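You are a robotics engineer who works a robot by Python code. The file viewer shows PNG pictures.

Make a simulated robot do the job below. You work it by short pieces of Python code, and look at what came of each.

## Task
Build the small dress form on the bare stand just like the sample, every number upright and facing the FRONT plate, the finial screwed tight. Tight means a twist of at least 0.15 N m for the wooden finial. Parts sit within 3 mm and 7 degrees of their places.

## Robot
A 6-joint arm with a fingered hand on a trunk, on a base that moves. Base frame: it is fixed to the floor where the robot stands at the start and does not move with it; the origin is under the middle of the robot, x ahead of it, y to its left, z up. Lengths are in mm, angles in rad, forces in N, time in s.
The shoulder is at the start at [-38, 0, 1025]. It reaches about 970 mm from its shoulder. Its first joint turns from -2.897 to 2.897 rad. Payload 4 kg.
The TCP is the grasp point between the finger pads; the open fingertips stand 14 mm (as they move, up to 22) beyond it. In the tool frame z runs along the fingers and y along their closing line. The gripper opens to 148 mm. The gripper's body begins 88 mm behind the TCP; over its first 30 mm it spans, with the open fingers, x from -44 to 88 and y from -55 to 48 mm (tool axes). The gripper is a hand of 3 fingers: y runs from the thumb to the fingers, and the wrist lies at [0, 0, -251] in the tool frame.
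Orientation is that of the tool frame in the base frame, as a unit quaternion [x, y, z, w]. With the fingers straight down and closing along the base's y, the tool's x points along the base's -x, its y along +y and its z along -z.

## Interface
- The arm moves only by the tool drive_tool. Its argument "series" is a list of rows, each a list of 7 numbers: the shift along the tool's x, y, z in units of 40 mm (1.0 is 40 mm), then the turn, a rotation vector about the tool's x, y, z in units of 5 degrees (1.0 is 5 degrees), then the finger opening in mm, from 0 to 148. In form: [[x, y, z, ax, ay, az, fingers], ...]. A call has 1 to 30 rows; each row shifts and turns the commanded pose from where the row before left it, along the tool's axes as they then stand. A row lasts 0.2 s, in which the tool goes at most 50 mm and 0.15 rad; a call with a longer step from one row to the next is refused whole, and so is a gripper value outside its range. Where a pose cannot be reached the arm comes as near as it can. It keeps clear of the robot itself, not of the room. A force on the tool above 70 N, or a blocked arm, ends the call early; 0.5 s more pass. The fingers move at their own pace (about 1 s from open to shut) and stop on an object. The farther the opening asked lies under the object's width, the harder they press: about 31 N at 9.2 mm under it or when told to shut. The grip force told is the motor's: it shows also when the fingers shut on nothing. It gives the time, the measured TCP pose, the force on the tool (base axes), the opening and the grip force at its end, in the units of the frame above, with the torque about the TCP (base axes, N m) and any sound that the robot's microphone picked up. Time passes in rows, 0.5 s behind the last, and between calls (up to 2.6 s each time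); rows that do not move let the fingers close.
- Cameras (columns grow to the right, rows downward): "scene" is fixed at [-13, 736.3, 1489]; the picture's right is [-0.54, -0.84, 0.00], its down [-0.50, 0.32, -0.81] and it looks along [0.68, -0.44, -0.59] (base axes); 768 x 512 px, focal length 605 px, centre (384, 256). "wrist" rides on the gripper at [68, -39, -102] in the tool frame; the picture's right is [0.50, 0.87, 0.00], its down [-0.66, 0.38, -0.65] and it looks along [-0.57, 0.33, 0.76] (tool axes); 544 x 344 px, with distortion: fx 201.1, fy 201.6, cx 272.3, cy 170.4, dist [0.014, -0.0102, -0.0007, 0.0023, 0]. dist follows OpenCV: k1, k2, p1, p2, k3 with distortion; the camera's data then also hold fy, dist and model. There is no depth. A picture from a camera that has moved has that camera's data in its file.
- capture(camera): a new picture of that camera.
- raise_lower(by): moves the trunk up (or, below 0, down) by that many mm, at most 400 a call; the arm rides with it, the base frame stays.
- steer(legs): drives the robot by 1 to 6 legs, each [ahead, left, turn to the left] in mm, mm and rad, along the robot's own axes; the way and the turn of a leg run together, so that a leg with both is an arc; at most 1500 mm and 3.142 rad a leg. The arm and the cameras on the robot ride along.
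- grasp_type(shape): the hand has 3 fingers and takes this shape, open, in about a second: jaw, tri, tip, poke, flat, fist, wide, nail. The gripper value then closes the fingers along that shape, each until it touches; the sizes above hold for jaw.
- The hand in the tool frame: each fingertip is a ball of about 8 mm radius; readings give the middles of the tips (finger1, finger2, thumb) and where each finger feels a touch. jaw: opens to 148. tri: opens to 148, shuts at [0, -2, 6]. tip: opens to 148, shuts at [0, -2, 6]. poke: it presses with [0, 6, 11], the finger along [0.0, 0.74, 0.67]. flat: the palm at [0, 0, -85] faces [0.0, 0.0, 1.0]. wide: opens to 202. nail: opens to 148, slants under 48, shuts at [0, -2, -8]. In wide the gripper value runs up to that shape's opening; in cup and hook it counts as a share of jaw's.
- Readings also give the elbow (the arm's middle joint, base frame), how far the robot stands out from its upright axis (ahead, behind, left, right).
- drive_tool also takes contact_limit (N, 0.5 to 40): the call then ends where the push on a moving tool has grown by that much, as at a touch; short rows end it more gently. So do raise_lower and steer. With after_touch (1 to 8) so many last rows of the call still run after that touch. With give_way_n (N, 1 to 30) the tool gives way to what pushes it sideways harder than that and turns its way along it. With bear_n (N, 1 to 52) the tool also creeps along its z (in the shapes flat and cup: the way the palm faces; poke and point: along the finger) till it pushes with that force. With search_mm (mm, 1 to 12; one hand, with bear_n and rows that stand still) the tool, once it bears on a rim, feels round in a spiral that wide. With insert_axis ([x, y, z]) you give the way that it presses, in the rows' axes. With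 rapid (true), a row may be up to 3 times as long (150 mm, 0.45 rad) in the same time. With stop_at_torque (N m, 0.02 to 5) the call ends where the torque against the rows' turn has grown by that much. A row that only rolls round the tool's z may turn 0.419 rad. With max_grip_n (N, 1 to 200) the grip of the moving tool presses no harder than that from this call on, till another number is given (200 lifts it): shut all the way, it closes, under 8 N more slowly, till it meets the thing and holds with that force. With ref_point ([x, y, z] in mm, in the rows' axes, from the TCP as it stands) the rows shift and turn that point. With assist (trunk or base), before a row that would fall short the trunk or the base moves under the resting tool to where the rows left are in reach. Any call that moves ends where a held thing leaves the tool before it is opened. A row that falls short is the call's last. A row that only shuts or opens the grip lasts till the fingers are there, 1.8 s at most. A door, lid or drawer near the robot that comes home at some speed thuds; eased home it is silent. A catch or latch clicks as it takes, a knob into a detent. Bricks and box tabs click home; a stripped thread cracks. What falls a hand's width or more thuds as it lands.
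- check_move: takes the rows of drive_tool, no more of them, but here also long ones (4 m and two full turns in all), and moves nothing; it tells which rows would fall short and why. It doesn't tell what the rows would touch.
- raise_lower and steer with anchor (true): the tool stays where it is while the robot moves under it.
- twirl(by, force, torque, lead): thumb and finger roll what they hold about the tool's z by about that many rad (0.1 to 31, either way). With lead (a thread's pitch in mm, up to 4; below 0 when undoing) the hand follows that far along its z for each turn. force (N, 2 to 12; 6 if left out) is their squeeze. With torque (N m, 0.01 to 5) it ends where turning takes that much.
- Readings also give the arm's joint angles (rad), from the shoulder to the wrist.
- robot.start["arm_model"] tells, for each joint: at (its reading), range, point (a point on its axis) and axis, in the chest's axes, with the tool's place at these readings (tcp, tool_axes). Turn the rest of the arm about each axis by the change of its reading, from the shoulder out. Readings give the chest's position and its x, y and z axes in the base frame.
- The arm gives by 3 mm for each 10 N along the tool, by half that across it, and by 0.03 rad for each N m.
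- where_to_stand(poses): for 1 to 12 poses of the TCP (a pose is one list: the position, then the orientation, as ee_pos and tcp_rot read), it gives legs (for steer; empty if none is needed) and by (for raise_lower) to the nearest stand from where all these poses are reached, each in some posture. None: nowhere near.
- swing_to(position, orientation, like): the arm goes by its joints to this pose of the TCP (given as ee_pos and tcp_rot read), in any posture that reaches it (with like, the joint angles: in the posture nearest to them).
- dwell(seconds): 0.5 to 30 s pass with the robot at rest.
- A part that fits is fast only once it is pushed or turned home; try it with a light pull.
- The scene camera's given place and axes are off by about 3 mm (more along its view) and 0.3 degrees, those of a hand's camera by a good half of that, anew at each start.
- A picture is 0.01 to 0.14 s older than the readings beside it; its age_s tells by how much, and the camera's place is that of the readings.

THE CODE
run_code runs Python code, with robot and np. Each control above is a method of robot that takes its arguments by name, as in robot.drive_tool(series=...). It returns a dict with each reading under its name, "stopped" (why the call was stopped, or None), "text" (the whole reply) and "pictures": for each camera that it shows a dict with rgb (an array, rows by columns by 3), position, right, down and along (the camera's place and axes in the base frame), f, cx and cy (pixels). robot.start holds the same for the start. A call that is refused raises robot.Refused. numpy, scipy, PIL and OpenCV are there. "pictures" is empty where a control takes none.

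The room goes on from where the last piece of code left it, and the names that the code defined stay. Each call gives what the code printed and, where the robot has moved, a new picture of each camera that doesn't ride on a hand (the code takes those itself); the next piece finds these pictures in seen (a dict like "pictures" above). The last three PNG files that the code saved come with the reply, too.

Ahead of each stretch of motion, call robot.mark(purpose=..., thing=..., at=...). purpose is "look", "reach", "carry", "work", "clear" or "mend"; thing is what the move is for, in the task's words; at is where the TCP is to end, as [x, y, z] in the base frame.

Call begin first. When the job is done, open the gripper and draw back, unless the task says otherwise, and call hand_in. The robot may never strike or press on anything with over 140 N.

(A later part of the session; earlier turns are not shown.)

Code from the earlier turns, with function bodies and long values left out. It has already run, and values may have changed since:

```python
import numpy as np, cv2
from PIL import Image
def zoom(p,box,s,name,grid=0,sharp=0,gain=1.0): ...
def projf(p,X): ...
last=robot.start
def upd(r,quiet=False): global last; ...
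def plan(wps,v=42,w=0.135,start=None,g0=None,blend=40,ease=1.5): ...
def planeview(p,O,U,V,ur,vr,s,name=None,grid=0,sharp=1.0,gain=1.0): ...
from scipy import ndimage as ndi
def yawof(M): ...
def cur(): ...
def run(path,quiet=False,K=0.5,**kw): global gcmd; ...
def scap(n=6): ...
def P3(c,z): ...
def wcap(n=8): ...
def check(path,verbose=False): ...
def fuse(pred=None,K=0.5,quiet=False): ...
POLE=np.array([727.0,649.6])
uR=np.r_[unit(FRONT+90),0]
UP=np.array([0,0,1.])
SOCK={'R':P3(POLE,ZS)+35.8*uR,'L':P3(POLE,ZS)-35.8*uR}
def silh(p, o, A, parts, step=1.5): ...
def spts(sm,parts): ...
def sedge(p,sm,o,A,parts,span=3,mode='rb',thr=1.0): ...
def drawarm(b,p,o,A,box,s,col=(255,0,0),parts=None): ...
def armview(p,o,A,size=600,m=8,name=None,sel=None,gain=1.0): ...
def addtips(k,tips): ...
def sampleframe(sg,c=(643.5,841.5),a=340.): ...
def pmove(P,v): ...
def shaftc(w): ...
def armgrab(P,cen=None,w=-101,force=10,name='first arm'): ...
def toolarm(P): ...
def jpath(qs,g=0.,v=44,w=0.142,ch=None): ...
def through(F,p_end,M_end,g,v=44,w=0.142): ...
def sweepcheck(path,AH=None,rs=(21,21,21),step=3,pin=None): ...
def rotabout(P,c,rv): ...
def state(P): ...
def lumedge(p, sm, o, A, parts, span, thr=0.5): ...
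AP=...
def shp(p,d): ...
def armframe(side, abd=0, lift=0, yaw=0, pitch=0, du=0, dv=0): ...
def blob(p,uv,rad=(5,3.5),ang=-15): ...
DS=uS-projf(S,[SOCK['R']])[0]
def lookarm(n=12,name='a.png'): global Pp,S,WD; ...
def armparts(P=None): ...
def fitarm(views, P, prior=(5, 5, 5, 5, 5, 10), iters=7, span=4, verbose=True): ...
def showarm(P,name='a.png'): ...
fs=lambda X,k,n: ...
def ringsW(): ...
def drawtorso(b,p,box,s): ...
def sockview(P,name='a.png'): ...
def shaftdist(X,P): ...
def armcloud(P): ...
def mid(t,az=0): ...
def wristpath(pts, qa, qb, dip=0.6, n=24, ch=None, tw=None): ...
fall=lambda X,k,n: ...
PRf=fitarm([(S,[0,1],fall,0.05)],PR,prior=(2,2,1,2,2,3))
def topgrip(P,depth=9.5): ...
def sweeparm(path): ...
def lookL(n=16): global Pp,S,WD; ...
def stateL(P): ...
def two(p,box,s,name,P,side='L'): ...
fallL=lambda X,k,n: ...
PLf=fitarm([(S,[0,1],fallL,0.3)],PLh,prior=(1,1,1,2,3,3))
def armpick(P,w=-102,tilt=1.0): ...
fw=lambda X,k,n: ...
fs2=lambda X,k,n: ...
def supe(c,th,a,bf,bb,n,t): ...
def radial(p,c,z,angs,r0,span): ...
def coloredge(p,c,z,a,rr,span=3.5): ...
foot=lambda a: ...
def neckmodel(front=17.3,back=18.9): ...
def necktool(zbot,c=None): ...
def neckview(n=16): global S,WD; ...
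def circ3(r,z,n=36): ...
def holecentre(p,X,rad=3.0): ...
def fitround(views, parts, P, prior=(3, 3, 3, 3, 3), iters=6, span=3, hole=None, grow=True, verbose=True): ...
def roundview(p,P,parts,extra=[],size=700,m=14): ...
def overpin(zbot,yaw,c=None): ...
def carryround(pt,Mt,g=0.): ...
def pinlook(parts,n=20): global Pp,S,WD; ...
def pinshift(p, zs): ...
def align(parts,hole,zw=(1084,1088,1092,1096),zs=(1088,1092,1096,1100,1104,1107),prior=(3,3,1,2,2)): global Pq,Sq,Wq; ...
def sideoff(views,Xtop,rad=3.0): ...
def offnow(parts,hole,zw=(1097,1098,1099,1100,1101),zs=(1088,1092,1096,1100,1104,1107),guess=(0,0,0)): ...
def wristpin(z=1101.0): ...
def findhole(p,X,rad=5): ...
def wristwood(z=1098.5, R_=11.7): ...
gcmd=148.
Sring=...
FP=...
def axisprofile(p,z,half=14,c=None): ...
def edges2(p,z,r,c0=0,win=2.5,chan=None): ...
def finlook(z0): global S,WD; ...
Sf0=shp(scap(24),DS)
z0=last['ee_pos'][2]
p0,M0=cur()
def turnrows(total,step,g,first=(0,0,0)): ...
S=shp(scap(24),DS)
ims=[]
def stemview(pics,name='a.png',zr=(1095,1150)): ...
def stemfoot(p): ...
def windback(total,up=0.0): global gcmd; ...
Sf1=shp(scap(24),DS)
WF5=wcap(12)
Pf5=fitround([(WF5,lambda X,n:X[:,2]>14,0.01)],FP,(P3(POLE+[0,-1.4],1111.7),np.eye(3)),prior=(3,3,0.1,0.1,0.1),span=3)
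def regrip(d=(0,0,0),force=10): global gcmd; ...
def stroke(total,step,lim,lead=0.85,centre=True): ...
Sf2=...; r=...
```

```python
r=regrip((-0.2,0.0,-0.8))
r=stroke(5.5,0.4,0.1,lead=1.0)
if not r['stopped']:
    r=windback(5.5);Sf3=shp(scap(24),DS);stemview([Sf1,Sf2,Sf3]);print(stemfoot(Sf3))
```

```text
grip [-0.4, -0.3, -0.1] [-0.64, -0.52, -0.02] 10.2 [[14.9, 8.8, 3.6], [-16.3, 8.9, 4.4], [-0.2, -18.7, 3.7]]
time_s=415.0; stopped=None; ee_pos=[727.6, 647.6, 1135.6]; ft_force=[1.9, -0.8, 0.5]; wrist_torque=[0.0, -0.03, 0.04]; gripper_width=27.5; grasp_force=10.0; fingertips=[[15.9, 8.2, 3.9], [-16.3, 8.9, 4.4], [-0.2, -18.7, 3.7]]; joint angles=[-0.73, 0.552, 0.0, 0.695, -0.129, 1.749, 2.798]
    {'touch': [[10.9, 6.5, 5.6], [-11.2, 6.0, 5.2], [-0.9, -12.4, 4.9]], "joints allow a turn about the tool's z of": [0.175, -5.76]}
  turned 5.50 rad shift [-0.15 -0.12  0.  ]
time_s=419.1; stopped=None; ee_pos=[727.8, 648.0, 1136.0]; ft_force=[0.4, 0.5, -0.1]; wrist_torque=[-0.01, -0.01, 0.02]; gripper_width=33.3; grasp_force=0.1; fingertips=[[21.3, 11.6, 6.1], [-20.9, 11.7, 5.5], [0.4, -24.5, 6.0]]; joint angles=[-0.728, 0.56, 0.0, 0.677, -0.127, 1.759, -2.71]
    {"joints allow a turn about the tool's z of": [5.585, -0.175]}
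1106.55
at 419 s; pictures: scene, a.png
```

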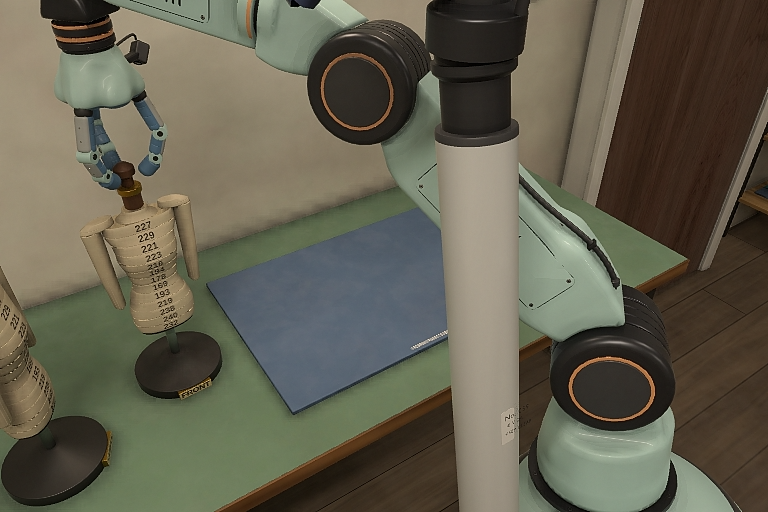

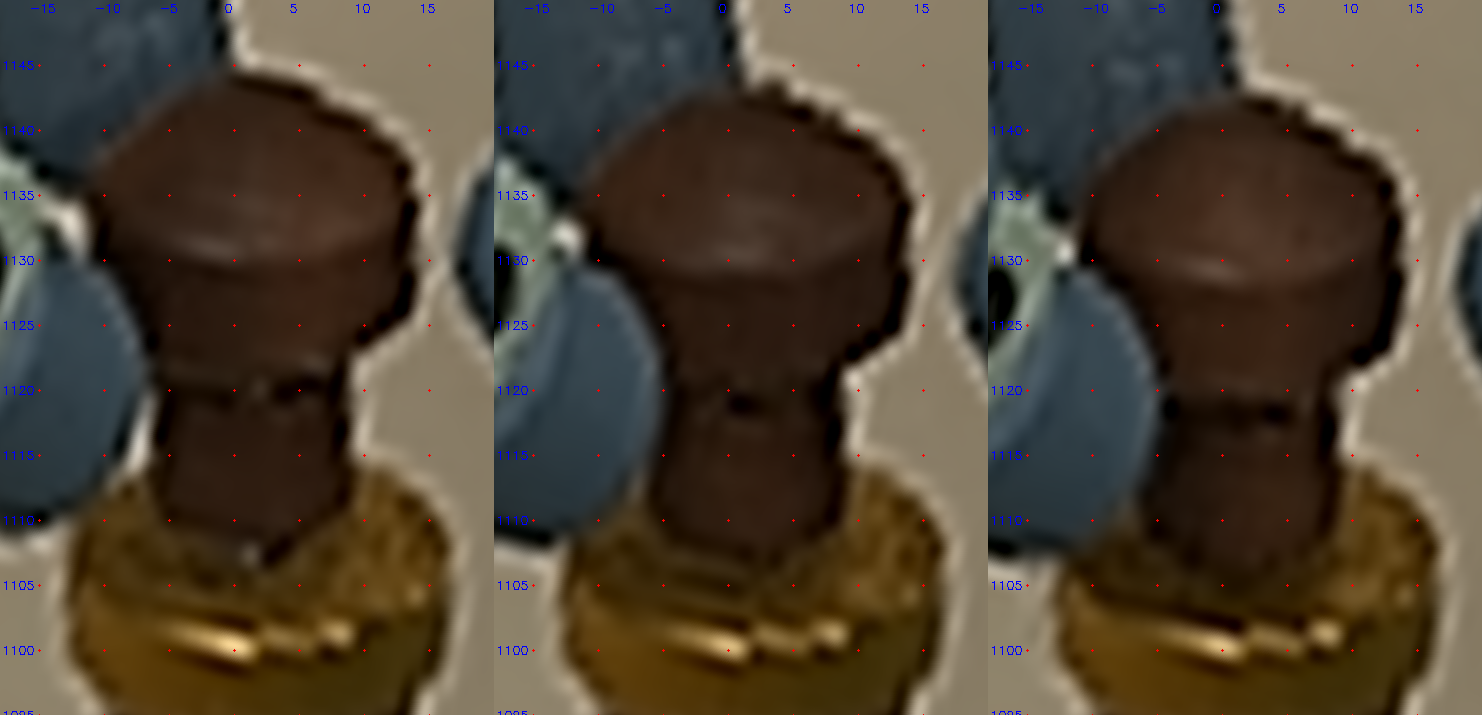

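```python
r=regrip()
r=stroke(5.5,0.28,0.08,lead=1.0)
if not r['stopped']:
    r=windback(5.5);Sf4=shp(scap(24),DS);stemview([Sf2,Sf3,Sf4]);print(stemfoot(Sf4))
```

```text
grip [1.5, -0.3, -0.3] [0.01, -0.12, 0.27] 7.2 [[15.7, 9.1, 6.2], [-15.8, 9.8, 4.4], [-0.7, -18.0, 6.6]]
time_s=424.8; stopped=None; ee_pos=[727.6, 648.8, 1135.7]; ft_force=[1.9, 2.7, 1.4]; wrist_torque=[0.05, 0.0, 0.01]; gripper_width=20.8; grasp_force=9.8; fingertips=[[15.8, 9.1, 5.1], [-15.9, 7.9, 4.6], [-0.7, -18.0, 6.6]]; joint angles=[-0.726, 0.555, 0.0, 0.688, -0.124, 1.752, 2.8]
    {'touch': [[11.5, 6.0, 6.1], [-11.0, 5.8, 5.9], [0.6, -13.4, 5.7]], "joints allow a turn about the tool's z of": [0.175, -5.76]}
  turned 5.51 rad shift [ 0.22 -0.06  0.  ]
time_s=429.3; stopped=None; ee_pos=[727.5, 648.6, 1136.4]; ft_force=[-0.2, 0.4, -0.2]; wrist_torque=[0.03, -0.02, 0.01]; gripper_width=34.1; grasp_force=0.0; fingertips=[[21.5, 11.9, 5.9], [-22.9, 11.4, 5.8], [0.4, -24.2, 6.0]]; joint angles=[-0.728, 0.557, 0.0, 0.684, -0.126, 1.754, -2.709]
    {"joints allow a turn about the tool's z of": [5.585, -0.175]}
1105.95
at 429 s; pictures: scene, a.png
```

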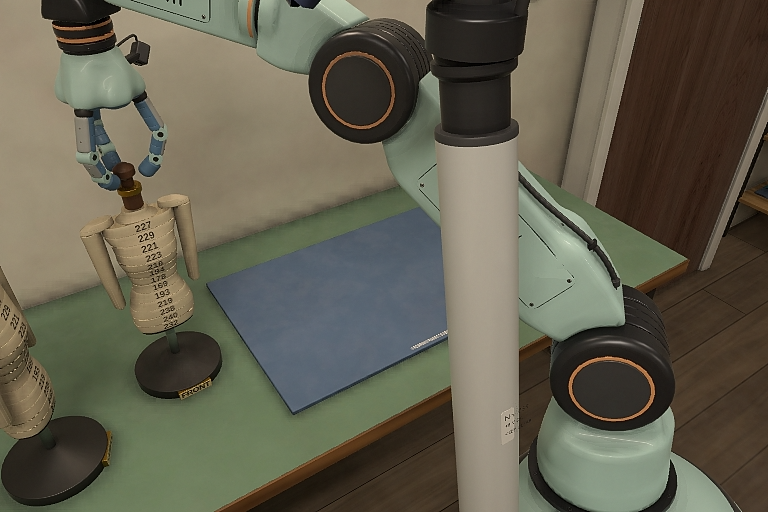

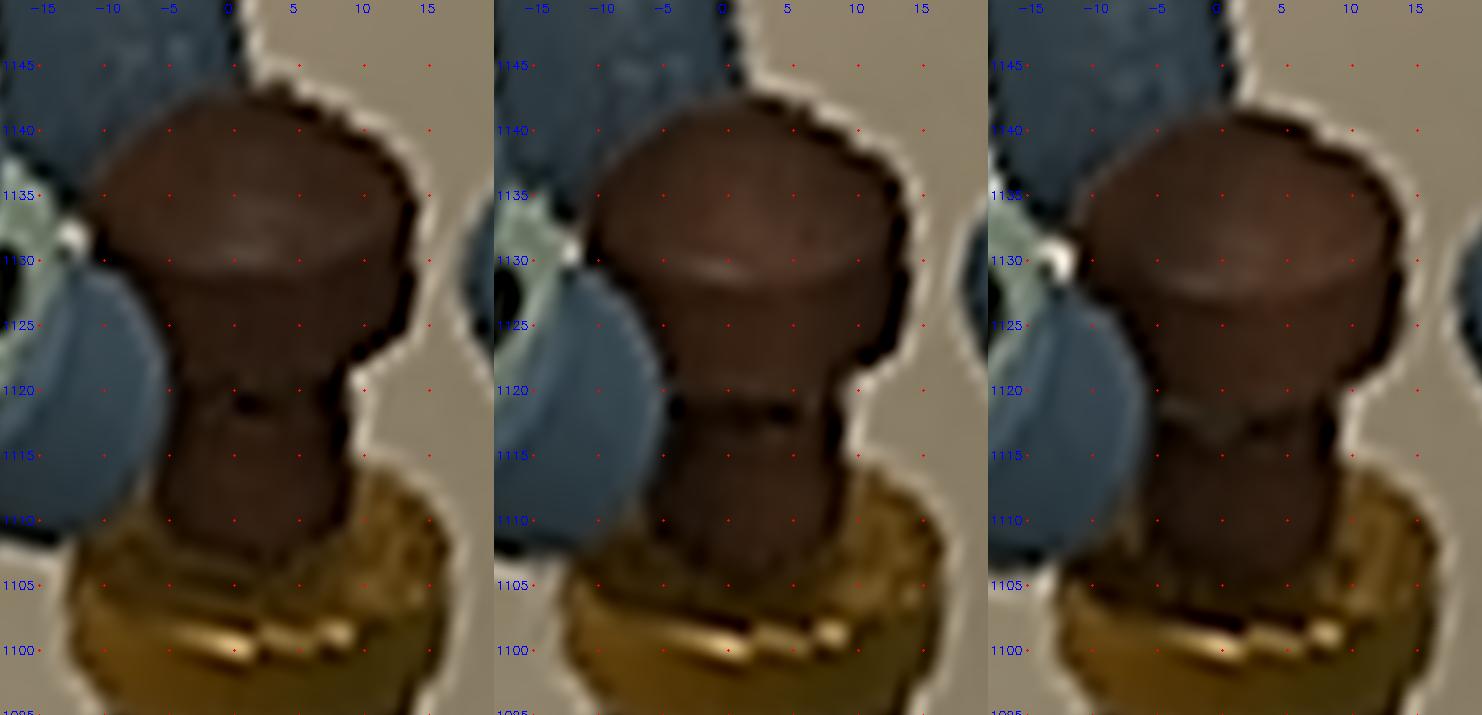

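```python
r=regrip((0,0.2,-0.6))
r=stroke(5.5,0.22,0.08,lead=1.0)
if not r['stopped']:
    r=windback(5.5)
Sf5=shp(scap(24),DS);stemview([Sf3,Sf4,Sf5]);print(stemfoot(Sf5));print(last['text'][-300:])
```

```text
grip [1.6, -0.9, 1.4] [0.92, -0.49, 0.86] 10.4 [[15.6, 9.3, 6.3], [-14.6, 9.0, 4.9], [0.0, -18.4, 5.0]]
time_s=435.9; stopped=stopped in row 23: the torque grew by the amount asked; the commanded pose is now the measured one; ee_pos=[727.2, 648.1, 1134.8]; ft_force=[1.1, 0.5, 0.4]; wrist_torque=[0.02, 0.02, 0.07]; gripper_width=20.7; grasp_force=10.2; fingertips=[[16.8, 8.4, 6.1], [-14.9, 9.8, 5.0], [0.0, -18.4, 5.0]]; joint angles=[-0.73, 0.557, 0.0, 0.686, -0.127, 1.752, 1.977]
    {'touch': [[11.2, 5.6, 6.3], [-10.8, 6.9, 6.2], [0.3, -12.2, 6.2]], "joints allow a turn about the tool's z of": [0.873, -4.887], 'stopped in row 23': 'the torque grew by the amount asked; the commanded pose is now the measured one'}
  turned 4.68 rad shift [ 0.36 -0.2   0.  ]
1104.85
, heading: [280.9, 288.2, -0.011]
stands out: [525.0, 313.0, 445.0, 260.0]
chest position: [210.6, 290.4, 1029.7]
chest axes: [[0.9822, -0.0081, -0.1876], [0.0082, 1.0, 0.0], [0.1875, -0.0015, 0.9823]]
stopped in row 23: the torque grew by the amount asked; the commanded pose is now the measured one
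at 436 s; pictures: scene, a.png
```

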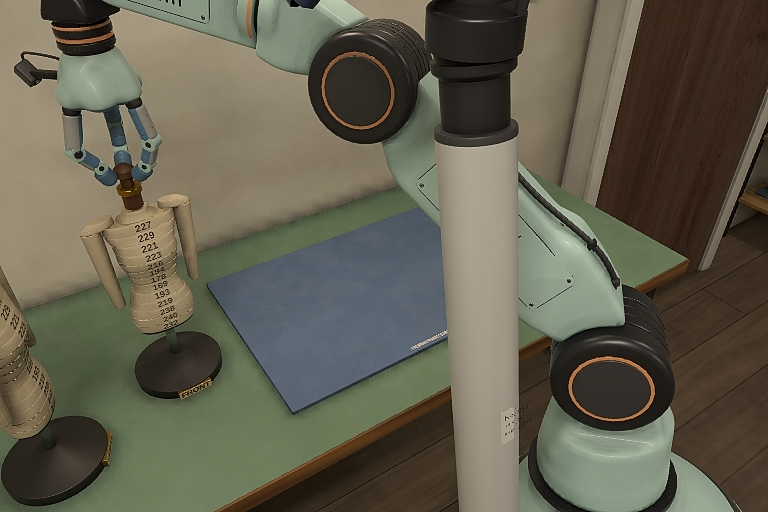

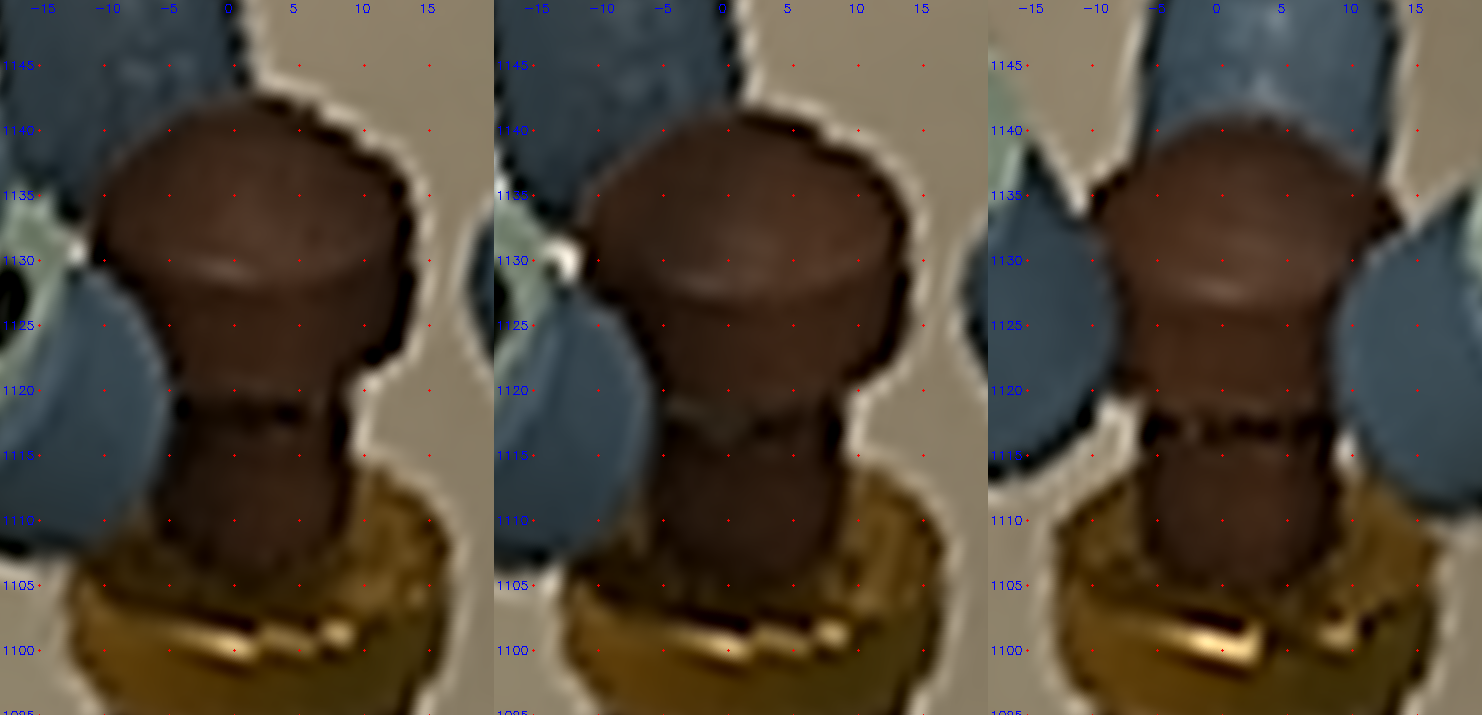

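```python
Sbefore=Sf5
r=robot.drive_tool(series=[[0,0,0,0,0,0,0.]]*2,max_grip_n=22);upd(r);t0=r['wrist_torque'][2];j0=r['joint angles'][6]
rows=[[0,0,0,0,0,float(0.05/np.radians(5)),0.]]*17
r=robot.drive_tool(series=rows,stop_at_torque=float(np.clip(0.22-0.5*(t0+0.07),0.1,0.2)));upd(r);fuse();print('turned',r['joint angles'][6]-j0,[l for l in r['text'].split('\n') if 'sound' in l or 'heard' in l])
Sf6=shp(scap(24),DS)
Image.fromarray(np.ascontiguousarray(np.hstack([zoom(p,(75,150,235,410),4,None,sharp=0.5) for p in (Sring,Sf6)]))).save('a.png')
```

```text
time_s=436.4; stopped=None; ee_pos=[727.2, 648.3, 1134.5]; ft_force=[1.3, 0.7, 0.7]; wrist_torque=[0.04, 0.0, 0.11]; gripper_width=20.7; grasp_force=21.7; fingertips=[[15.6, 8.8, 5.2], [-14.9, 9.8, 5.0], [0.0, -16.7, 5.9]]; joint angles=[-0.73, 0.557, 0.0, 0.686, -0.127, 1.752, 1.976]
    {'mean force': [0.99, 0.46, 0.45], 'touch': [[10.5, 5.7, 6.1], [-11.2, 6.3, 5.3], [-0.2, -12.3, 5.7]], "joints allow a turn about the tool's z of": [0.873, -4.887]}
time_s=439.4; stopped=stopped in row 7: the torque grew by the amount asked; the commanded pose is now the measured one; ee_pos=[727.2, 648.0, 1134.4]; ft_force=[1.1, 0.6, 0.1]; wrist_torque=[-0.01, -0.01, 0.17]; gripper_width=21.5; grasp_force=21.8; fingertips=[[15.3, 8.4, 4.9], [-14.9, 9.8, 5.0], [-0.8, -16.9, 5.3]]; joint angles=[-0.728, 0.553, 0.0, 0.695, -0.126, 1.745, 2.255]
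    {'touch': [[10.5, 5.8, 6.0], [-11.9, 7.4, 4.9], [0.4, -11.7, 5.2]], "joints allow a turn about the tool's z of": [0.698, -5.236], 'stopped in row 7': 'the torque grew by the amount asked; the commanded pose is now the measured one'}
turned 0.2789999999999999 []
at 439 s; pictures: scene, a.png
```

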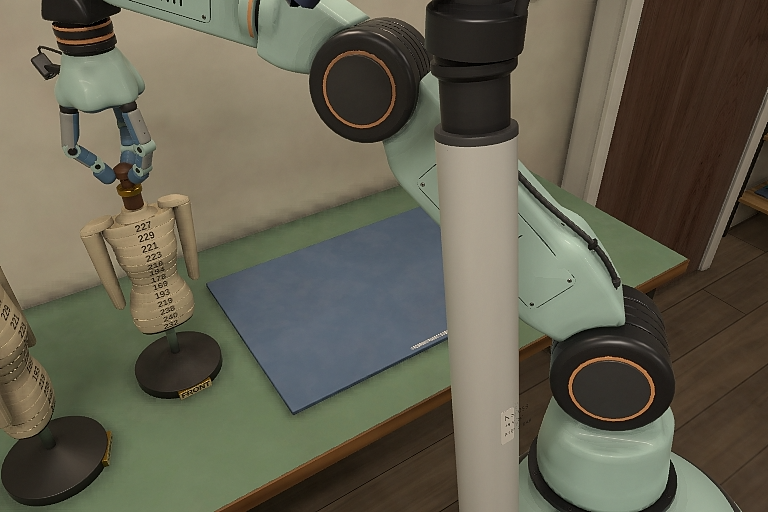

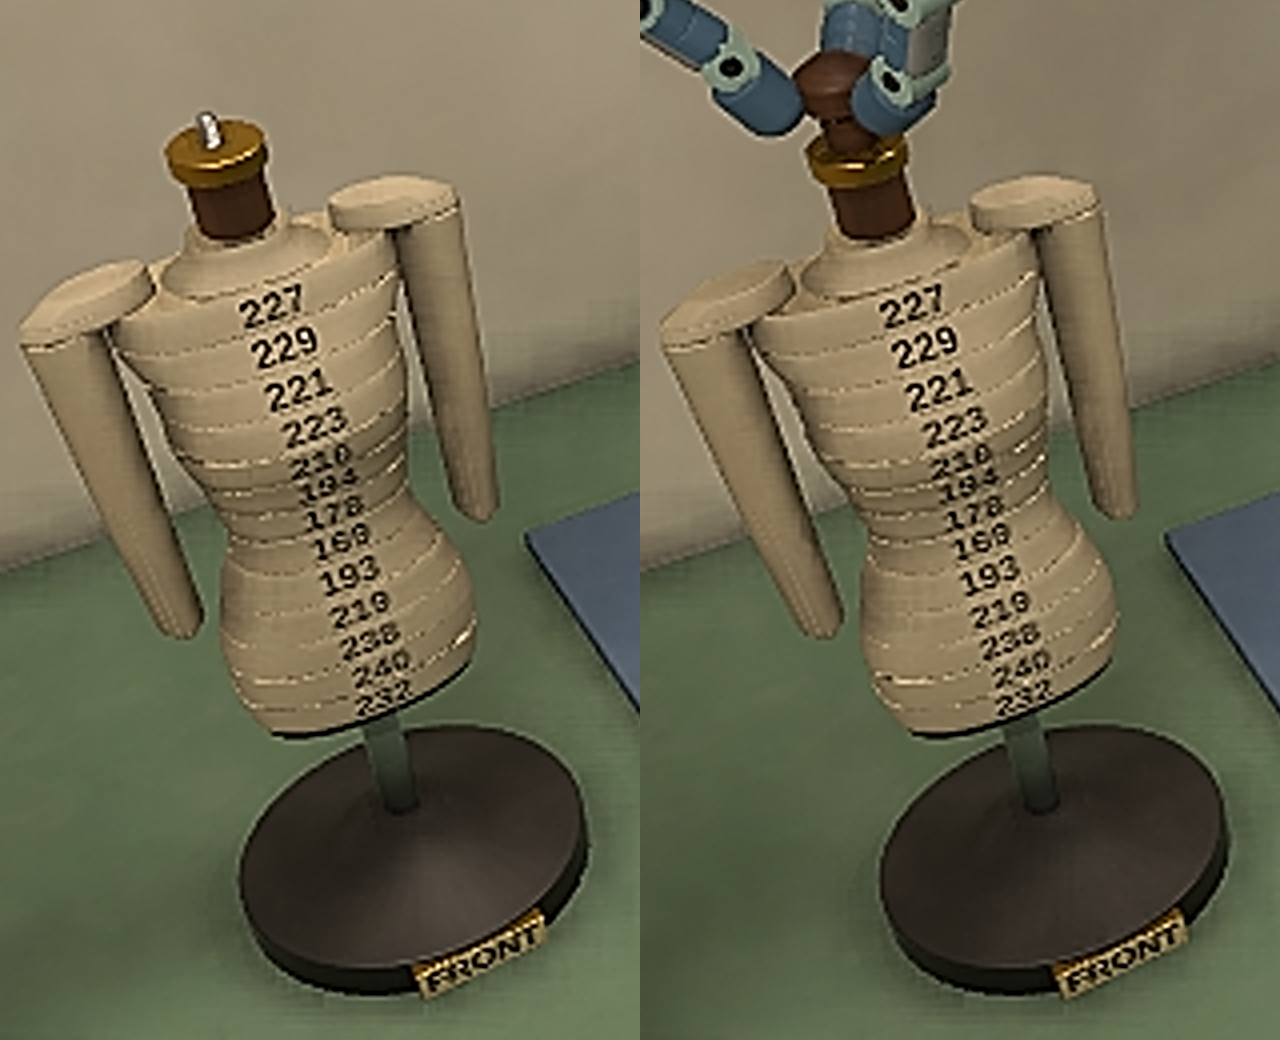

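```python
robot.mark(purpose='work',thing='finial',at=[727.2,648.0,1134.4])
r=robot.dwell(seconds=0.6); upd(r,True)
t0=r['wrist_torque'][2]; print('before',r['wrist_torque'],r['ft_force'],r['joint angles'] if 'joint angles' in r else None)
add=float(np.clip(0.235-abs(t0),0.05,0.2))
rows=[[0,0,0,0,0,0.025/np.radians(5),0]]*8
r=robot.drive_tool(series=rows,stop_at_torque=add); upd(r,True); print(add); print(r['text'])
```

```text
before [0.0, -0.04, 0.24] [0.4, -0.8, 0.4] [-0.728, 0.553, 0.0, 0.695, -0.126, 1.745, 2.255]
0.05
time_s: 442.4
ee_pos: [727.3, 647.9, 1134.4]
tcp_rot: [0.998, -0.068, 0.001, -0.002]
ft_force: [1.7, -0.5, -0.3]
wrist_torque: [-0.01, -0.02, 0.29]
gripper_width: 21.2
grasp_force: 22.5
shape: tip
fingertips: [[16.2, 8.9, 4.9], [-14.7, 9.2, 4.6], [-0.8, -16.9, 5.3]]
touch: [[11.7, 6.3, 5.6], [-10.9, 7.0, 5.0], [0.5, -11.8, 5.8]]
joint angles: [-0.728, 0.552, 0.0, 0.698, -0.126, 1.742, 2.396]
elbow: [466.6, 437.8, 1286.8]
joints allow a turn about the tool's z of: [0.524, -5.411]
trunk travel left (down, up): [-175.0, 142.0]
robot x, y, heading: [280.8, 288.2, -0.011]
stands out: [544.0, 313.0, 426.0, 260.0]
chest position: [210.6, 290.3, 1029.7]
chest axes: [[0.9822, -0.008, -0.1876], [0.0082, 1.0, 0.0001], [0.1876, -0.0016, 0.9823]]
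stopped in row 7: the torque grew by the amount asked; the commanded pose is now the measured one
at 442 s; pictures: scene
```

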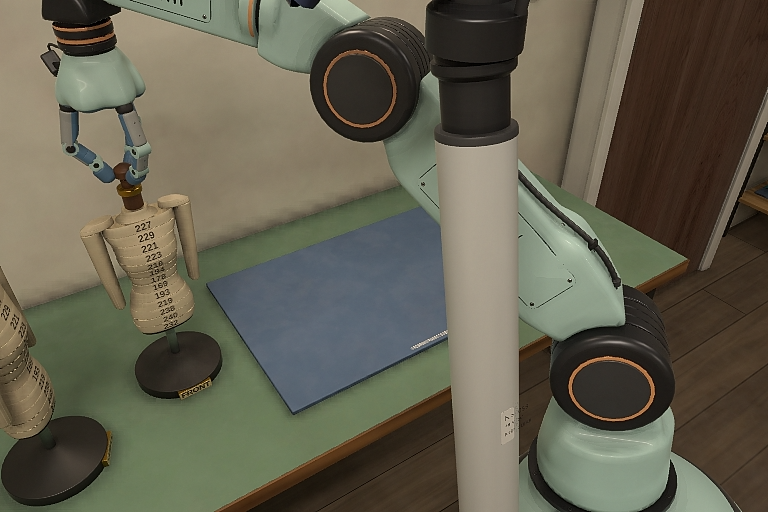

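```python
fuse(None,0.5,True)
p,M=cur(); print(p,yawof(M))
end=np.array([600.,480.,1165.])
path=plan([(np.array([p[0],p[1],1166.]),M,50,8),(np.array([p[0]-40,p[1]-50,1172.]),M,50),(end,M,60)],v=36,g0=45)
print(len(path)); print(check(path))
```

```text
[ 726.92  648.56 1134.87] -187.78851281241174
9
rows 9 ik err 0.0 q end [-0.6  -0.11  0.    1.57 -0.11  1.52  2.3 ] max dq 0.26
True
at 442 s; pictures: none, as the robot has not moved
```

```python
robot.mark(purpose='clear',thing='finial',at=[600,480,1165])
r=robot.drive_tool(series=[[0,0,0,0,0,0,48]]); upd(r,True); gcmd=48
print(r['gripper_width'],r['fingertips'],r['touch'],r['wrist_torque'],r['ft_force'],r['stopped'])
fuse(None,0.5,True)
if r['gripper_width']>40 and not r['stopped']:
    p,M=cur()
    path=plan([(np.array([p[0],p[1],1166.]),M,50,8),(np.array([p[0]-40,p[1]-50,1172.]),M,50),(end,M,60)],v=36)
    r=run(path)
    print(r['text'])
```

```text
Traceback (most recent call last):
  File "code166", line 3, in <module>
    print(r['gripper_width'],r['fingertips'],r['touch'],r['wrist_torque'],r['ft_force'],r['stopped'])
                                             ~^^^^^^^^^
KeyError: 'touch'
at 444 s; pictures: scene
```

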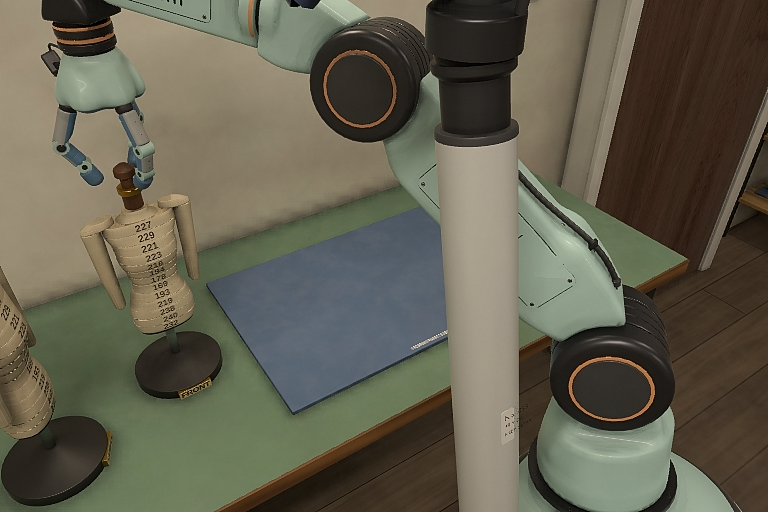

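```python
print(last['gripper_width'],last['fingertips'],last['wrist_torque'],last['ft_force'])
w_top=wcap()
Image.fromarray(cv2.resize(w_top['rgb'].astype(np.uint8),None,fx=2,fy=2,interpolation=cv2.INTER_CUBIC)).save('wtop.png')
fuse(None,0.5,True)
p,M=cur()
path=plan([(np.array([p[0],p[1],1166.]),M,50,8),(np.array([p[0]-40,p[1]-50,1172.]),M,50),(end,M,60)],v=36)
r=run(path)
print(r['text'])
w_end=wcap()
Image.fromarray(cv2.resize(w_end['rgb'].astype(np.uint8),None,fx=2,fy=2,interpolation=cv2.INTER_CUBIC)).save('wend.png')
sF=shp(scap(12),DS)
zoom(sF,(0,140,260,512),3.5,'final.png',sharp=0.6);
```

```text
47.5 [[27.8, 16.3, 5.7], [-27.8, 15.5, 6.3], [0.6, -32.0, 5.7]] [0.0, 0.0, -0.01] [-0.6, -0.3, 0.8]
time_s=445.8; stopped=None; ee_pos=[598.7, 478.6, 1164.6]; ft_force=[-1.0, -0.2, 0.2]; wrist_torque=[-0.03, 0.02, 0.02]; gripper_width=57.8; grasp_force=0.0; fingertips=[[32.0, 19.5, 5.5], [-33.1, 19.2, 6.3], [0.3, -37.0, 6.0]]; joint angles=[-0.606, -0.11, 0.0, 1.58, -0.105, 1.508, 2.309]
    {"joints allow a turn about the tool's z of": [0.698, -5.236]}
   off plan [-1.09 -0.82 -0.59] [ 0.13 -0.09  0.09]
time_s: 445.8
ee_pos: [598.7, 478.6, 1164.6]
tcp_rot: [0.997, -0.071, 0.003, -0.003]
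ft_force: [-1.0, -0.2, 0.2]
wrist_torque: [-0.03, 0.02, 0.02]
gripper_width: 57.8
grasp_force: 0.0
shape: tip
fingertips: [[32.0, 19.5, 5.5], [-33.1, 19.2, 6.3], [0.3, -37.0, 6.0]]
joint angles: [-0.606, -0.11, 0.0, 1.58, -0.105, 1.508, 2.309]
elbow: [309.9, 286.0, 1395.4]
joints allow a turn about the tool's z of: [0.698, -5.236]
trunk travel left (down, up): [-175.0, 142.0]
robot x, y, heading: [280.9, 288.2, -0.011]
stands out: [418.0, 313.0, 352.0, 260.0]
chest position: [210.5, 290.4, 1029.7]
chest axes: [[0.9822, -0.008, -0.1875], [0.0082, 1.0, 0.0], [0.1875, -0.0015, 0.9823]]
at 446 s; pictures: scene, wtop.png, wend.png, final.png
```

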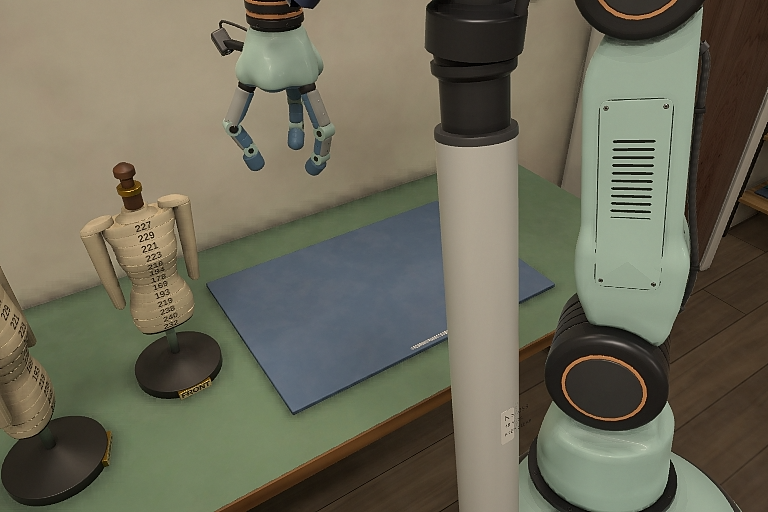

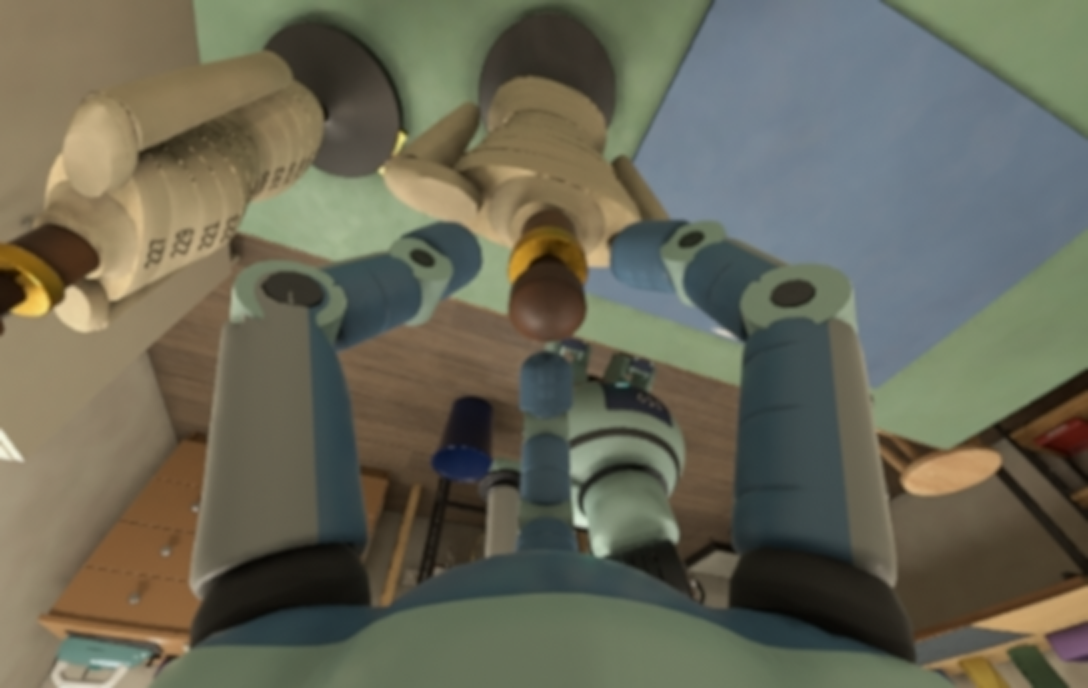

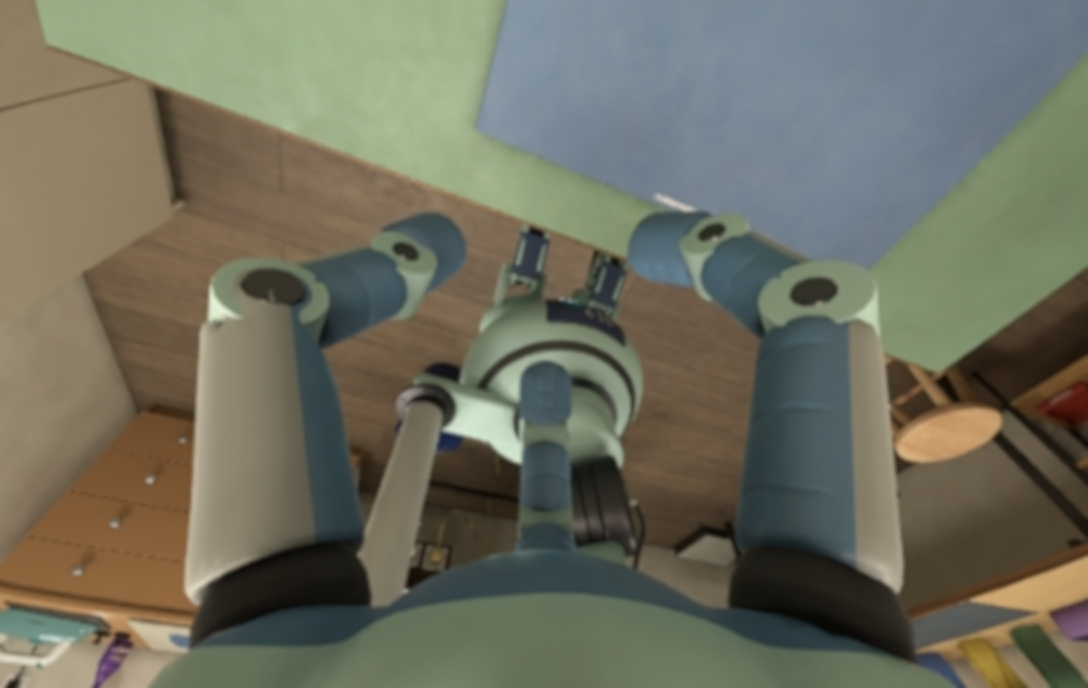

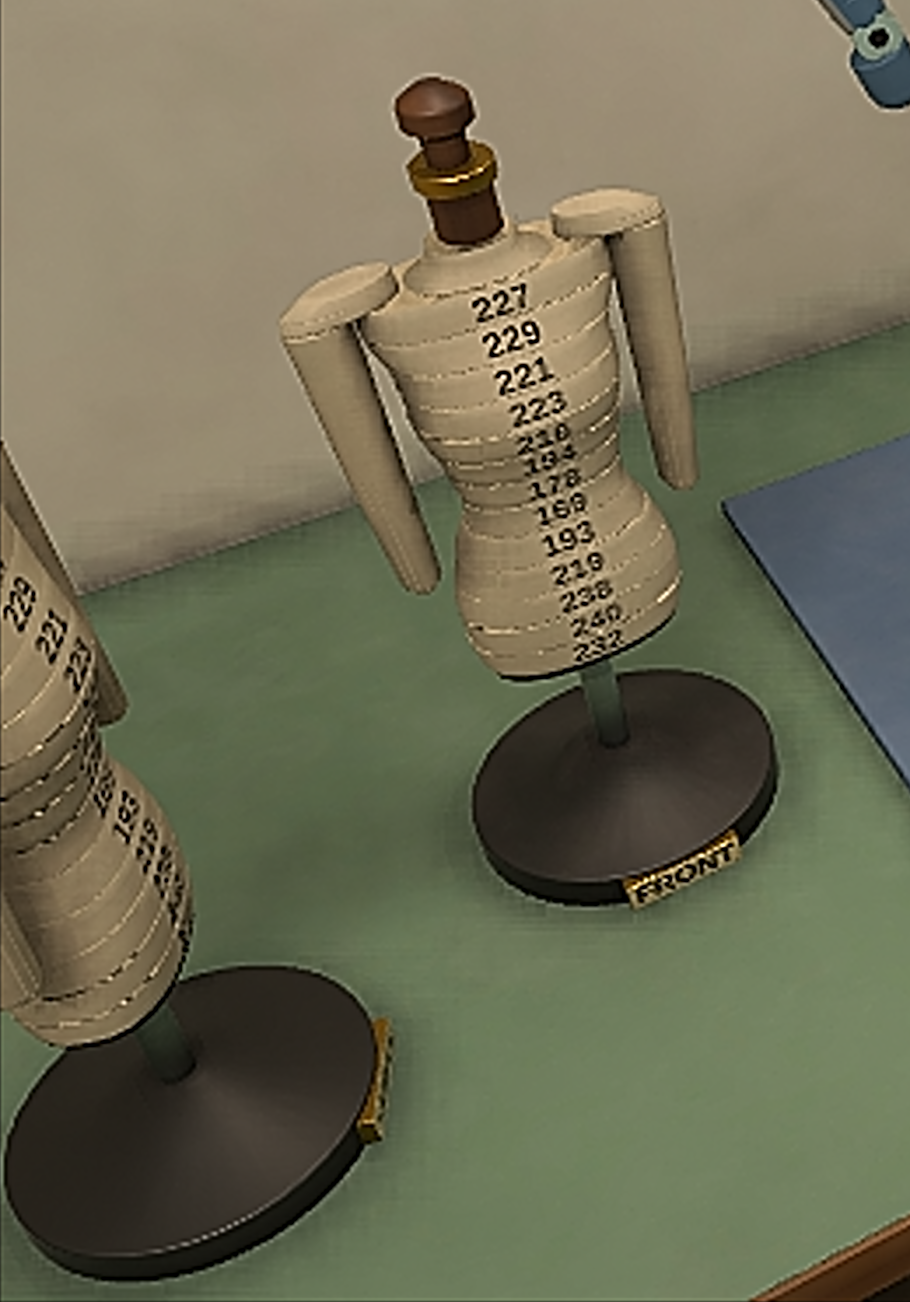

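```python
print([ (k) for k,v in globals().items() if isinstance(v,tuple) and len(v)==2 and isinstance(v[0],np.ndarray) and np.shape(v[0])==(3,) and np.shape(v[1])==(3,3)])
print(SOCK,AP,uR)
a=zoom(Sring,(65,150,235,410),4,None,sharp=0.5);b=zoom(sF,(65,150,235,410),4,None,sharp=0.5)
Image.fromarray(np.hstack([a,b])).save('cmp.png')
d=np.abs(cv2.GaussianBlur(Sring['rgb'].astype(np.float32),(0,0),0.7)-cv2.GaussianBlur(sF['rgb'].astype(np.float32),(0,0),0.7))
q=dict(sF);q['rgb']=np.clip(d*5,0,255)
zoom(q,(0,140,260,512),3,'diff.png');
```

```text
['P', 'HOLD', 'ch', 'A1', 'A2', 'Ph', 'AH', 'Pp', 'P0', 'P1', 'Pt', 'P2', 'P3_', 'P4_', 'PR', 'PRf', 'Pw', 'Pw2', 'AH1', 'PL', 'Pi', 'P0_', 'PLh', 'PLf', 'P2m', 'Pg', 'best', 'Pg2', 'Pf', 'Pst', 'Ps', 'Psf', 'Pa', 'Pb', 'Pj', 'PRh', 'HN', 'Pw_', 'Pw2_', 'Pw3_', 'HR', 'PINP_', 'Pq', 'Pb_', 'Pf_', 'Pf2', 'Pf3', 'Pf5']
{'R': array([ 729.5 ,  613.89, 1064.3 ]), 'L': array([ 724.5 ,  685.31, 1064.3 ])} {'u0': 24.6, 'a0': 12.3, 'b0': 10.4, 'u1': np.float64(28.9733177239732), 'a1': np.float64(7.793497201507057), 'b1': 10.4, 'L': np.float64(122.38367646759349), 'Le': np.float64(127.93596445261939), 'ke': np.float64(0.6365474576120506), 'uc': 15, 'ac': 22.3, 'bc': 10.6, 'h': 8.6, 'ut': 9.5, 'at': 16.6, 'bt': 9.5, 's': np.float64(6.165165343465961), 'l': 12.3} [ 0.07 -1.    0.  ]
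at 446 s; pictures: cmp.png, diff.png
```

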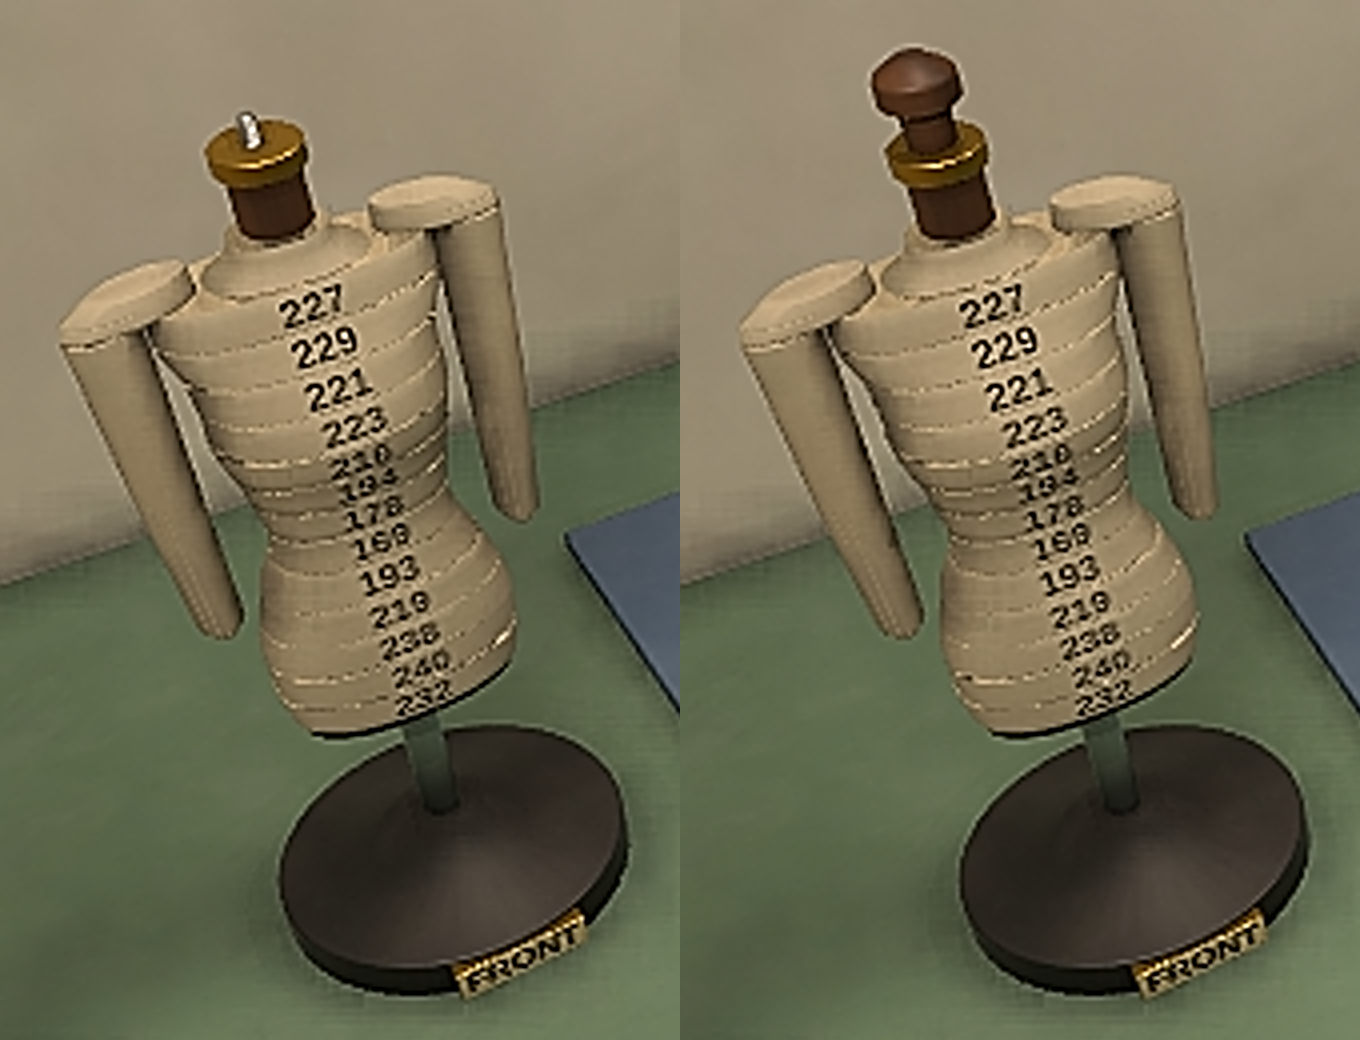

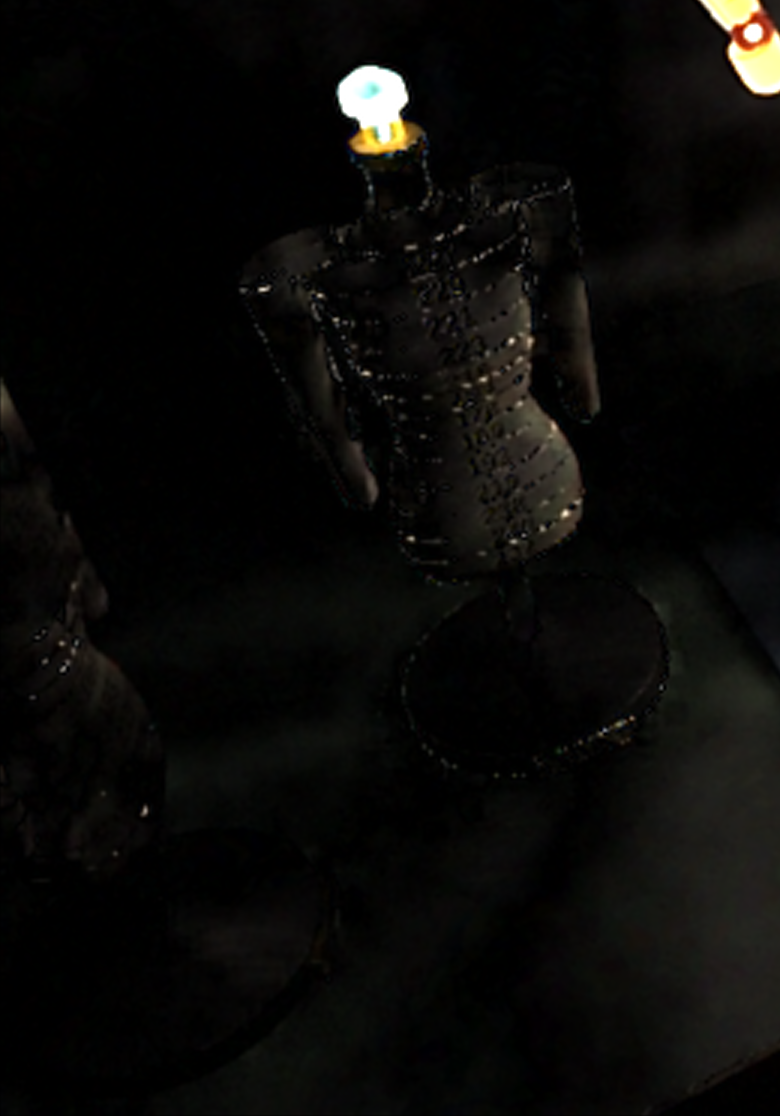

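```python
for n in ('PR','PRf','PRh'):
    try: print(n,state(globals()[n]))
    except Exception as e: print(n,e)
for n in ('PL','PLh','PLf'):
    try: print(n,stateL(globals()[n]))
    except Exception as e: print(n,e)
try:
    Q=fitarm([(sF,list(range(len(armparts())-1)),None,0.3)],PLf,prior=(2,2,2,3,3,5),span=2);print(stateL(Q))
except Exception as e: print(e)
```

```text
PR peg tip vs R socket (out,back,up) [  0.    0.  -12.3]  yaw 0.0 abd 0.3 pitch -0.0
PRf peg tip vs R socket (out,back,up) [ -0.44  -1.52 -10.8 ]  yaw 0.8 abd -4.5 pitch 1.2
PRh peg tip vs R socket (out,back,up) [  0.    0.  -11.5]  yaw -0.0 abd -4.0 pitch 0.0
PL peg tip vs L socket (out,front,up) [0. 0. 7.]  yaw 0.0 abd -0.0 pitch -0.0
PLh peg tip vs L socket (out,front,up) [  0.    0.  -11.5]  yaw -0.0 abd -4.0 pitch 0.0
PLf peg tip vs L socket (out,front,up) [ -1.06   0.66 -11.24]  yaw 2.5 abd -5.5 pitch -1.5
 fit [-0.81  1.39 -0.61  1.53 -0.62  3.27  0.05  0.02] [229]
peg tip vs L socket (out,front,up) [ -2.32  -0.74 -12.01]  yaw 5.7 abd -4.9 pitch 0.0
at 446 s; pictures: none, as the robot has not moved
```

```python
def drawarm(p,P,box,s,d=(0,0)):
    b=zoom(p,box,s,None,sharp=0.5)
    parts=armparts()[:2]
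    q=shp(p,d)
    sm=silh(q,P[0],P[1],parts,1.5)
    X=spts(sm,parts);uv=projf(q,P[0]+X@P[1].T)
    for u,v in uv: cv2.circle(b,(int((u-box[0]+0.5)*s),int((v-box[1]+0.5)*s)),1,(255,0,0),-1)
    return b
a=drawarm(sF,PLf,(70,200,140,320),8);b=drawarm(sF,PRf,(145,180,215,300),8)
Image.fromarray(np.hstack([a,b])).save('a.png')
a=drawarm(w_top,PLf,(180,35,260,125),8);b=drawarm(w_top,PRf,(275,55,355,145),8)
Image.fromarray(np.hstack([a,b])).save('b.png')
```

```text
at 446 s; pictures: a.png, b.png
```

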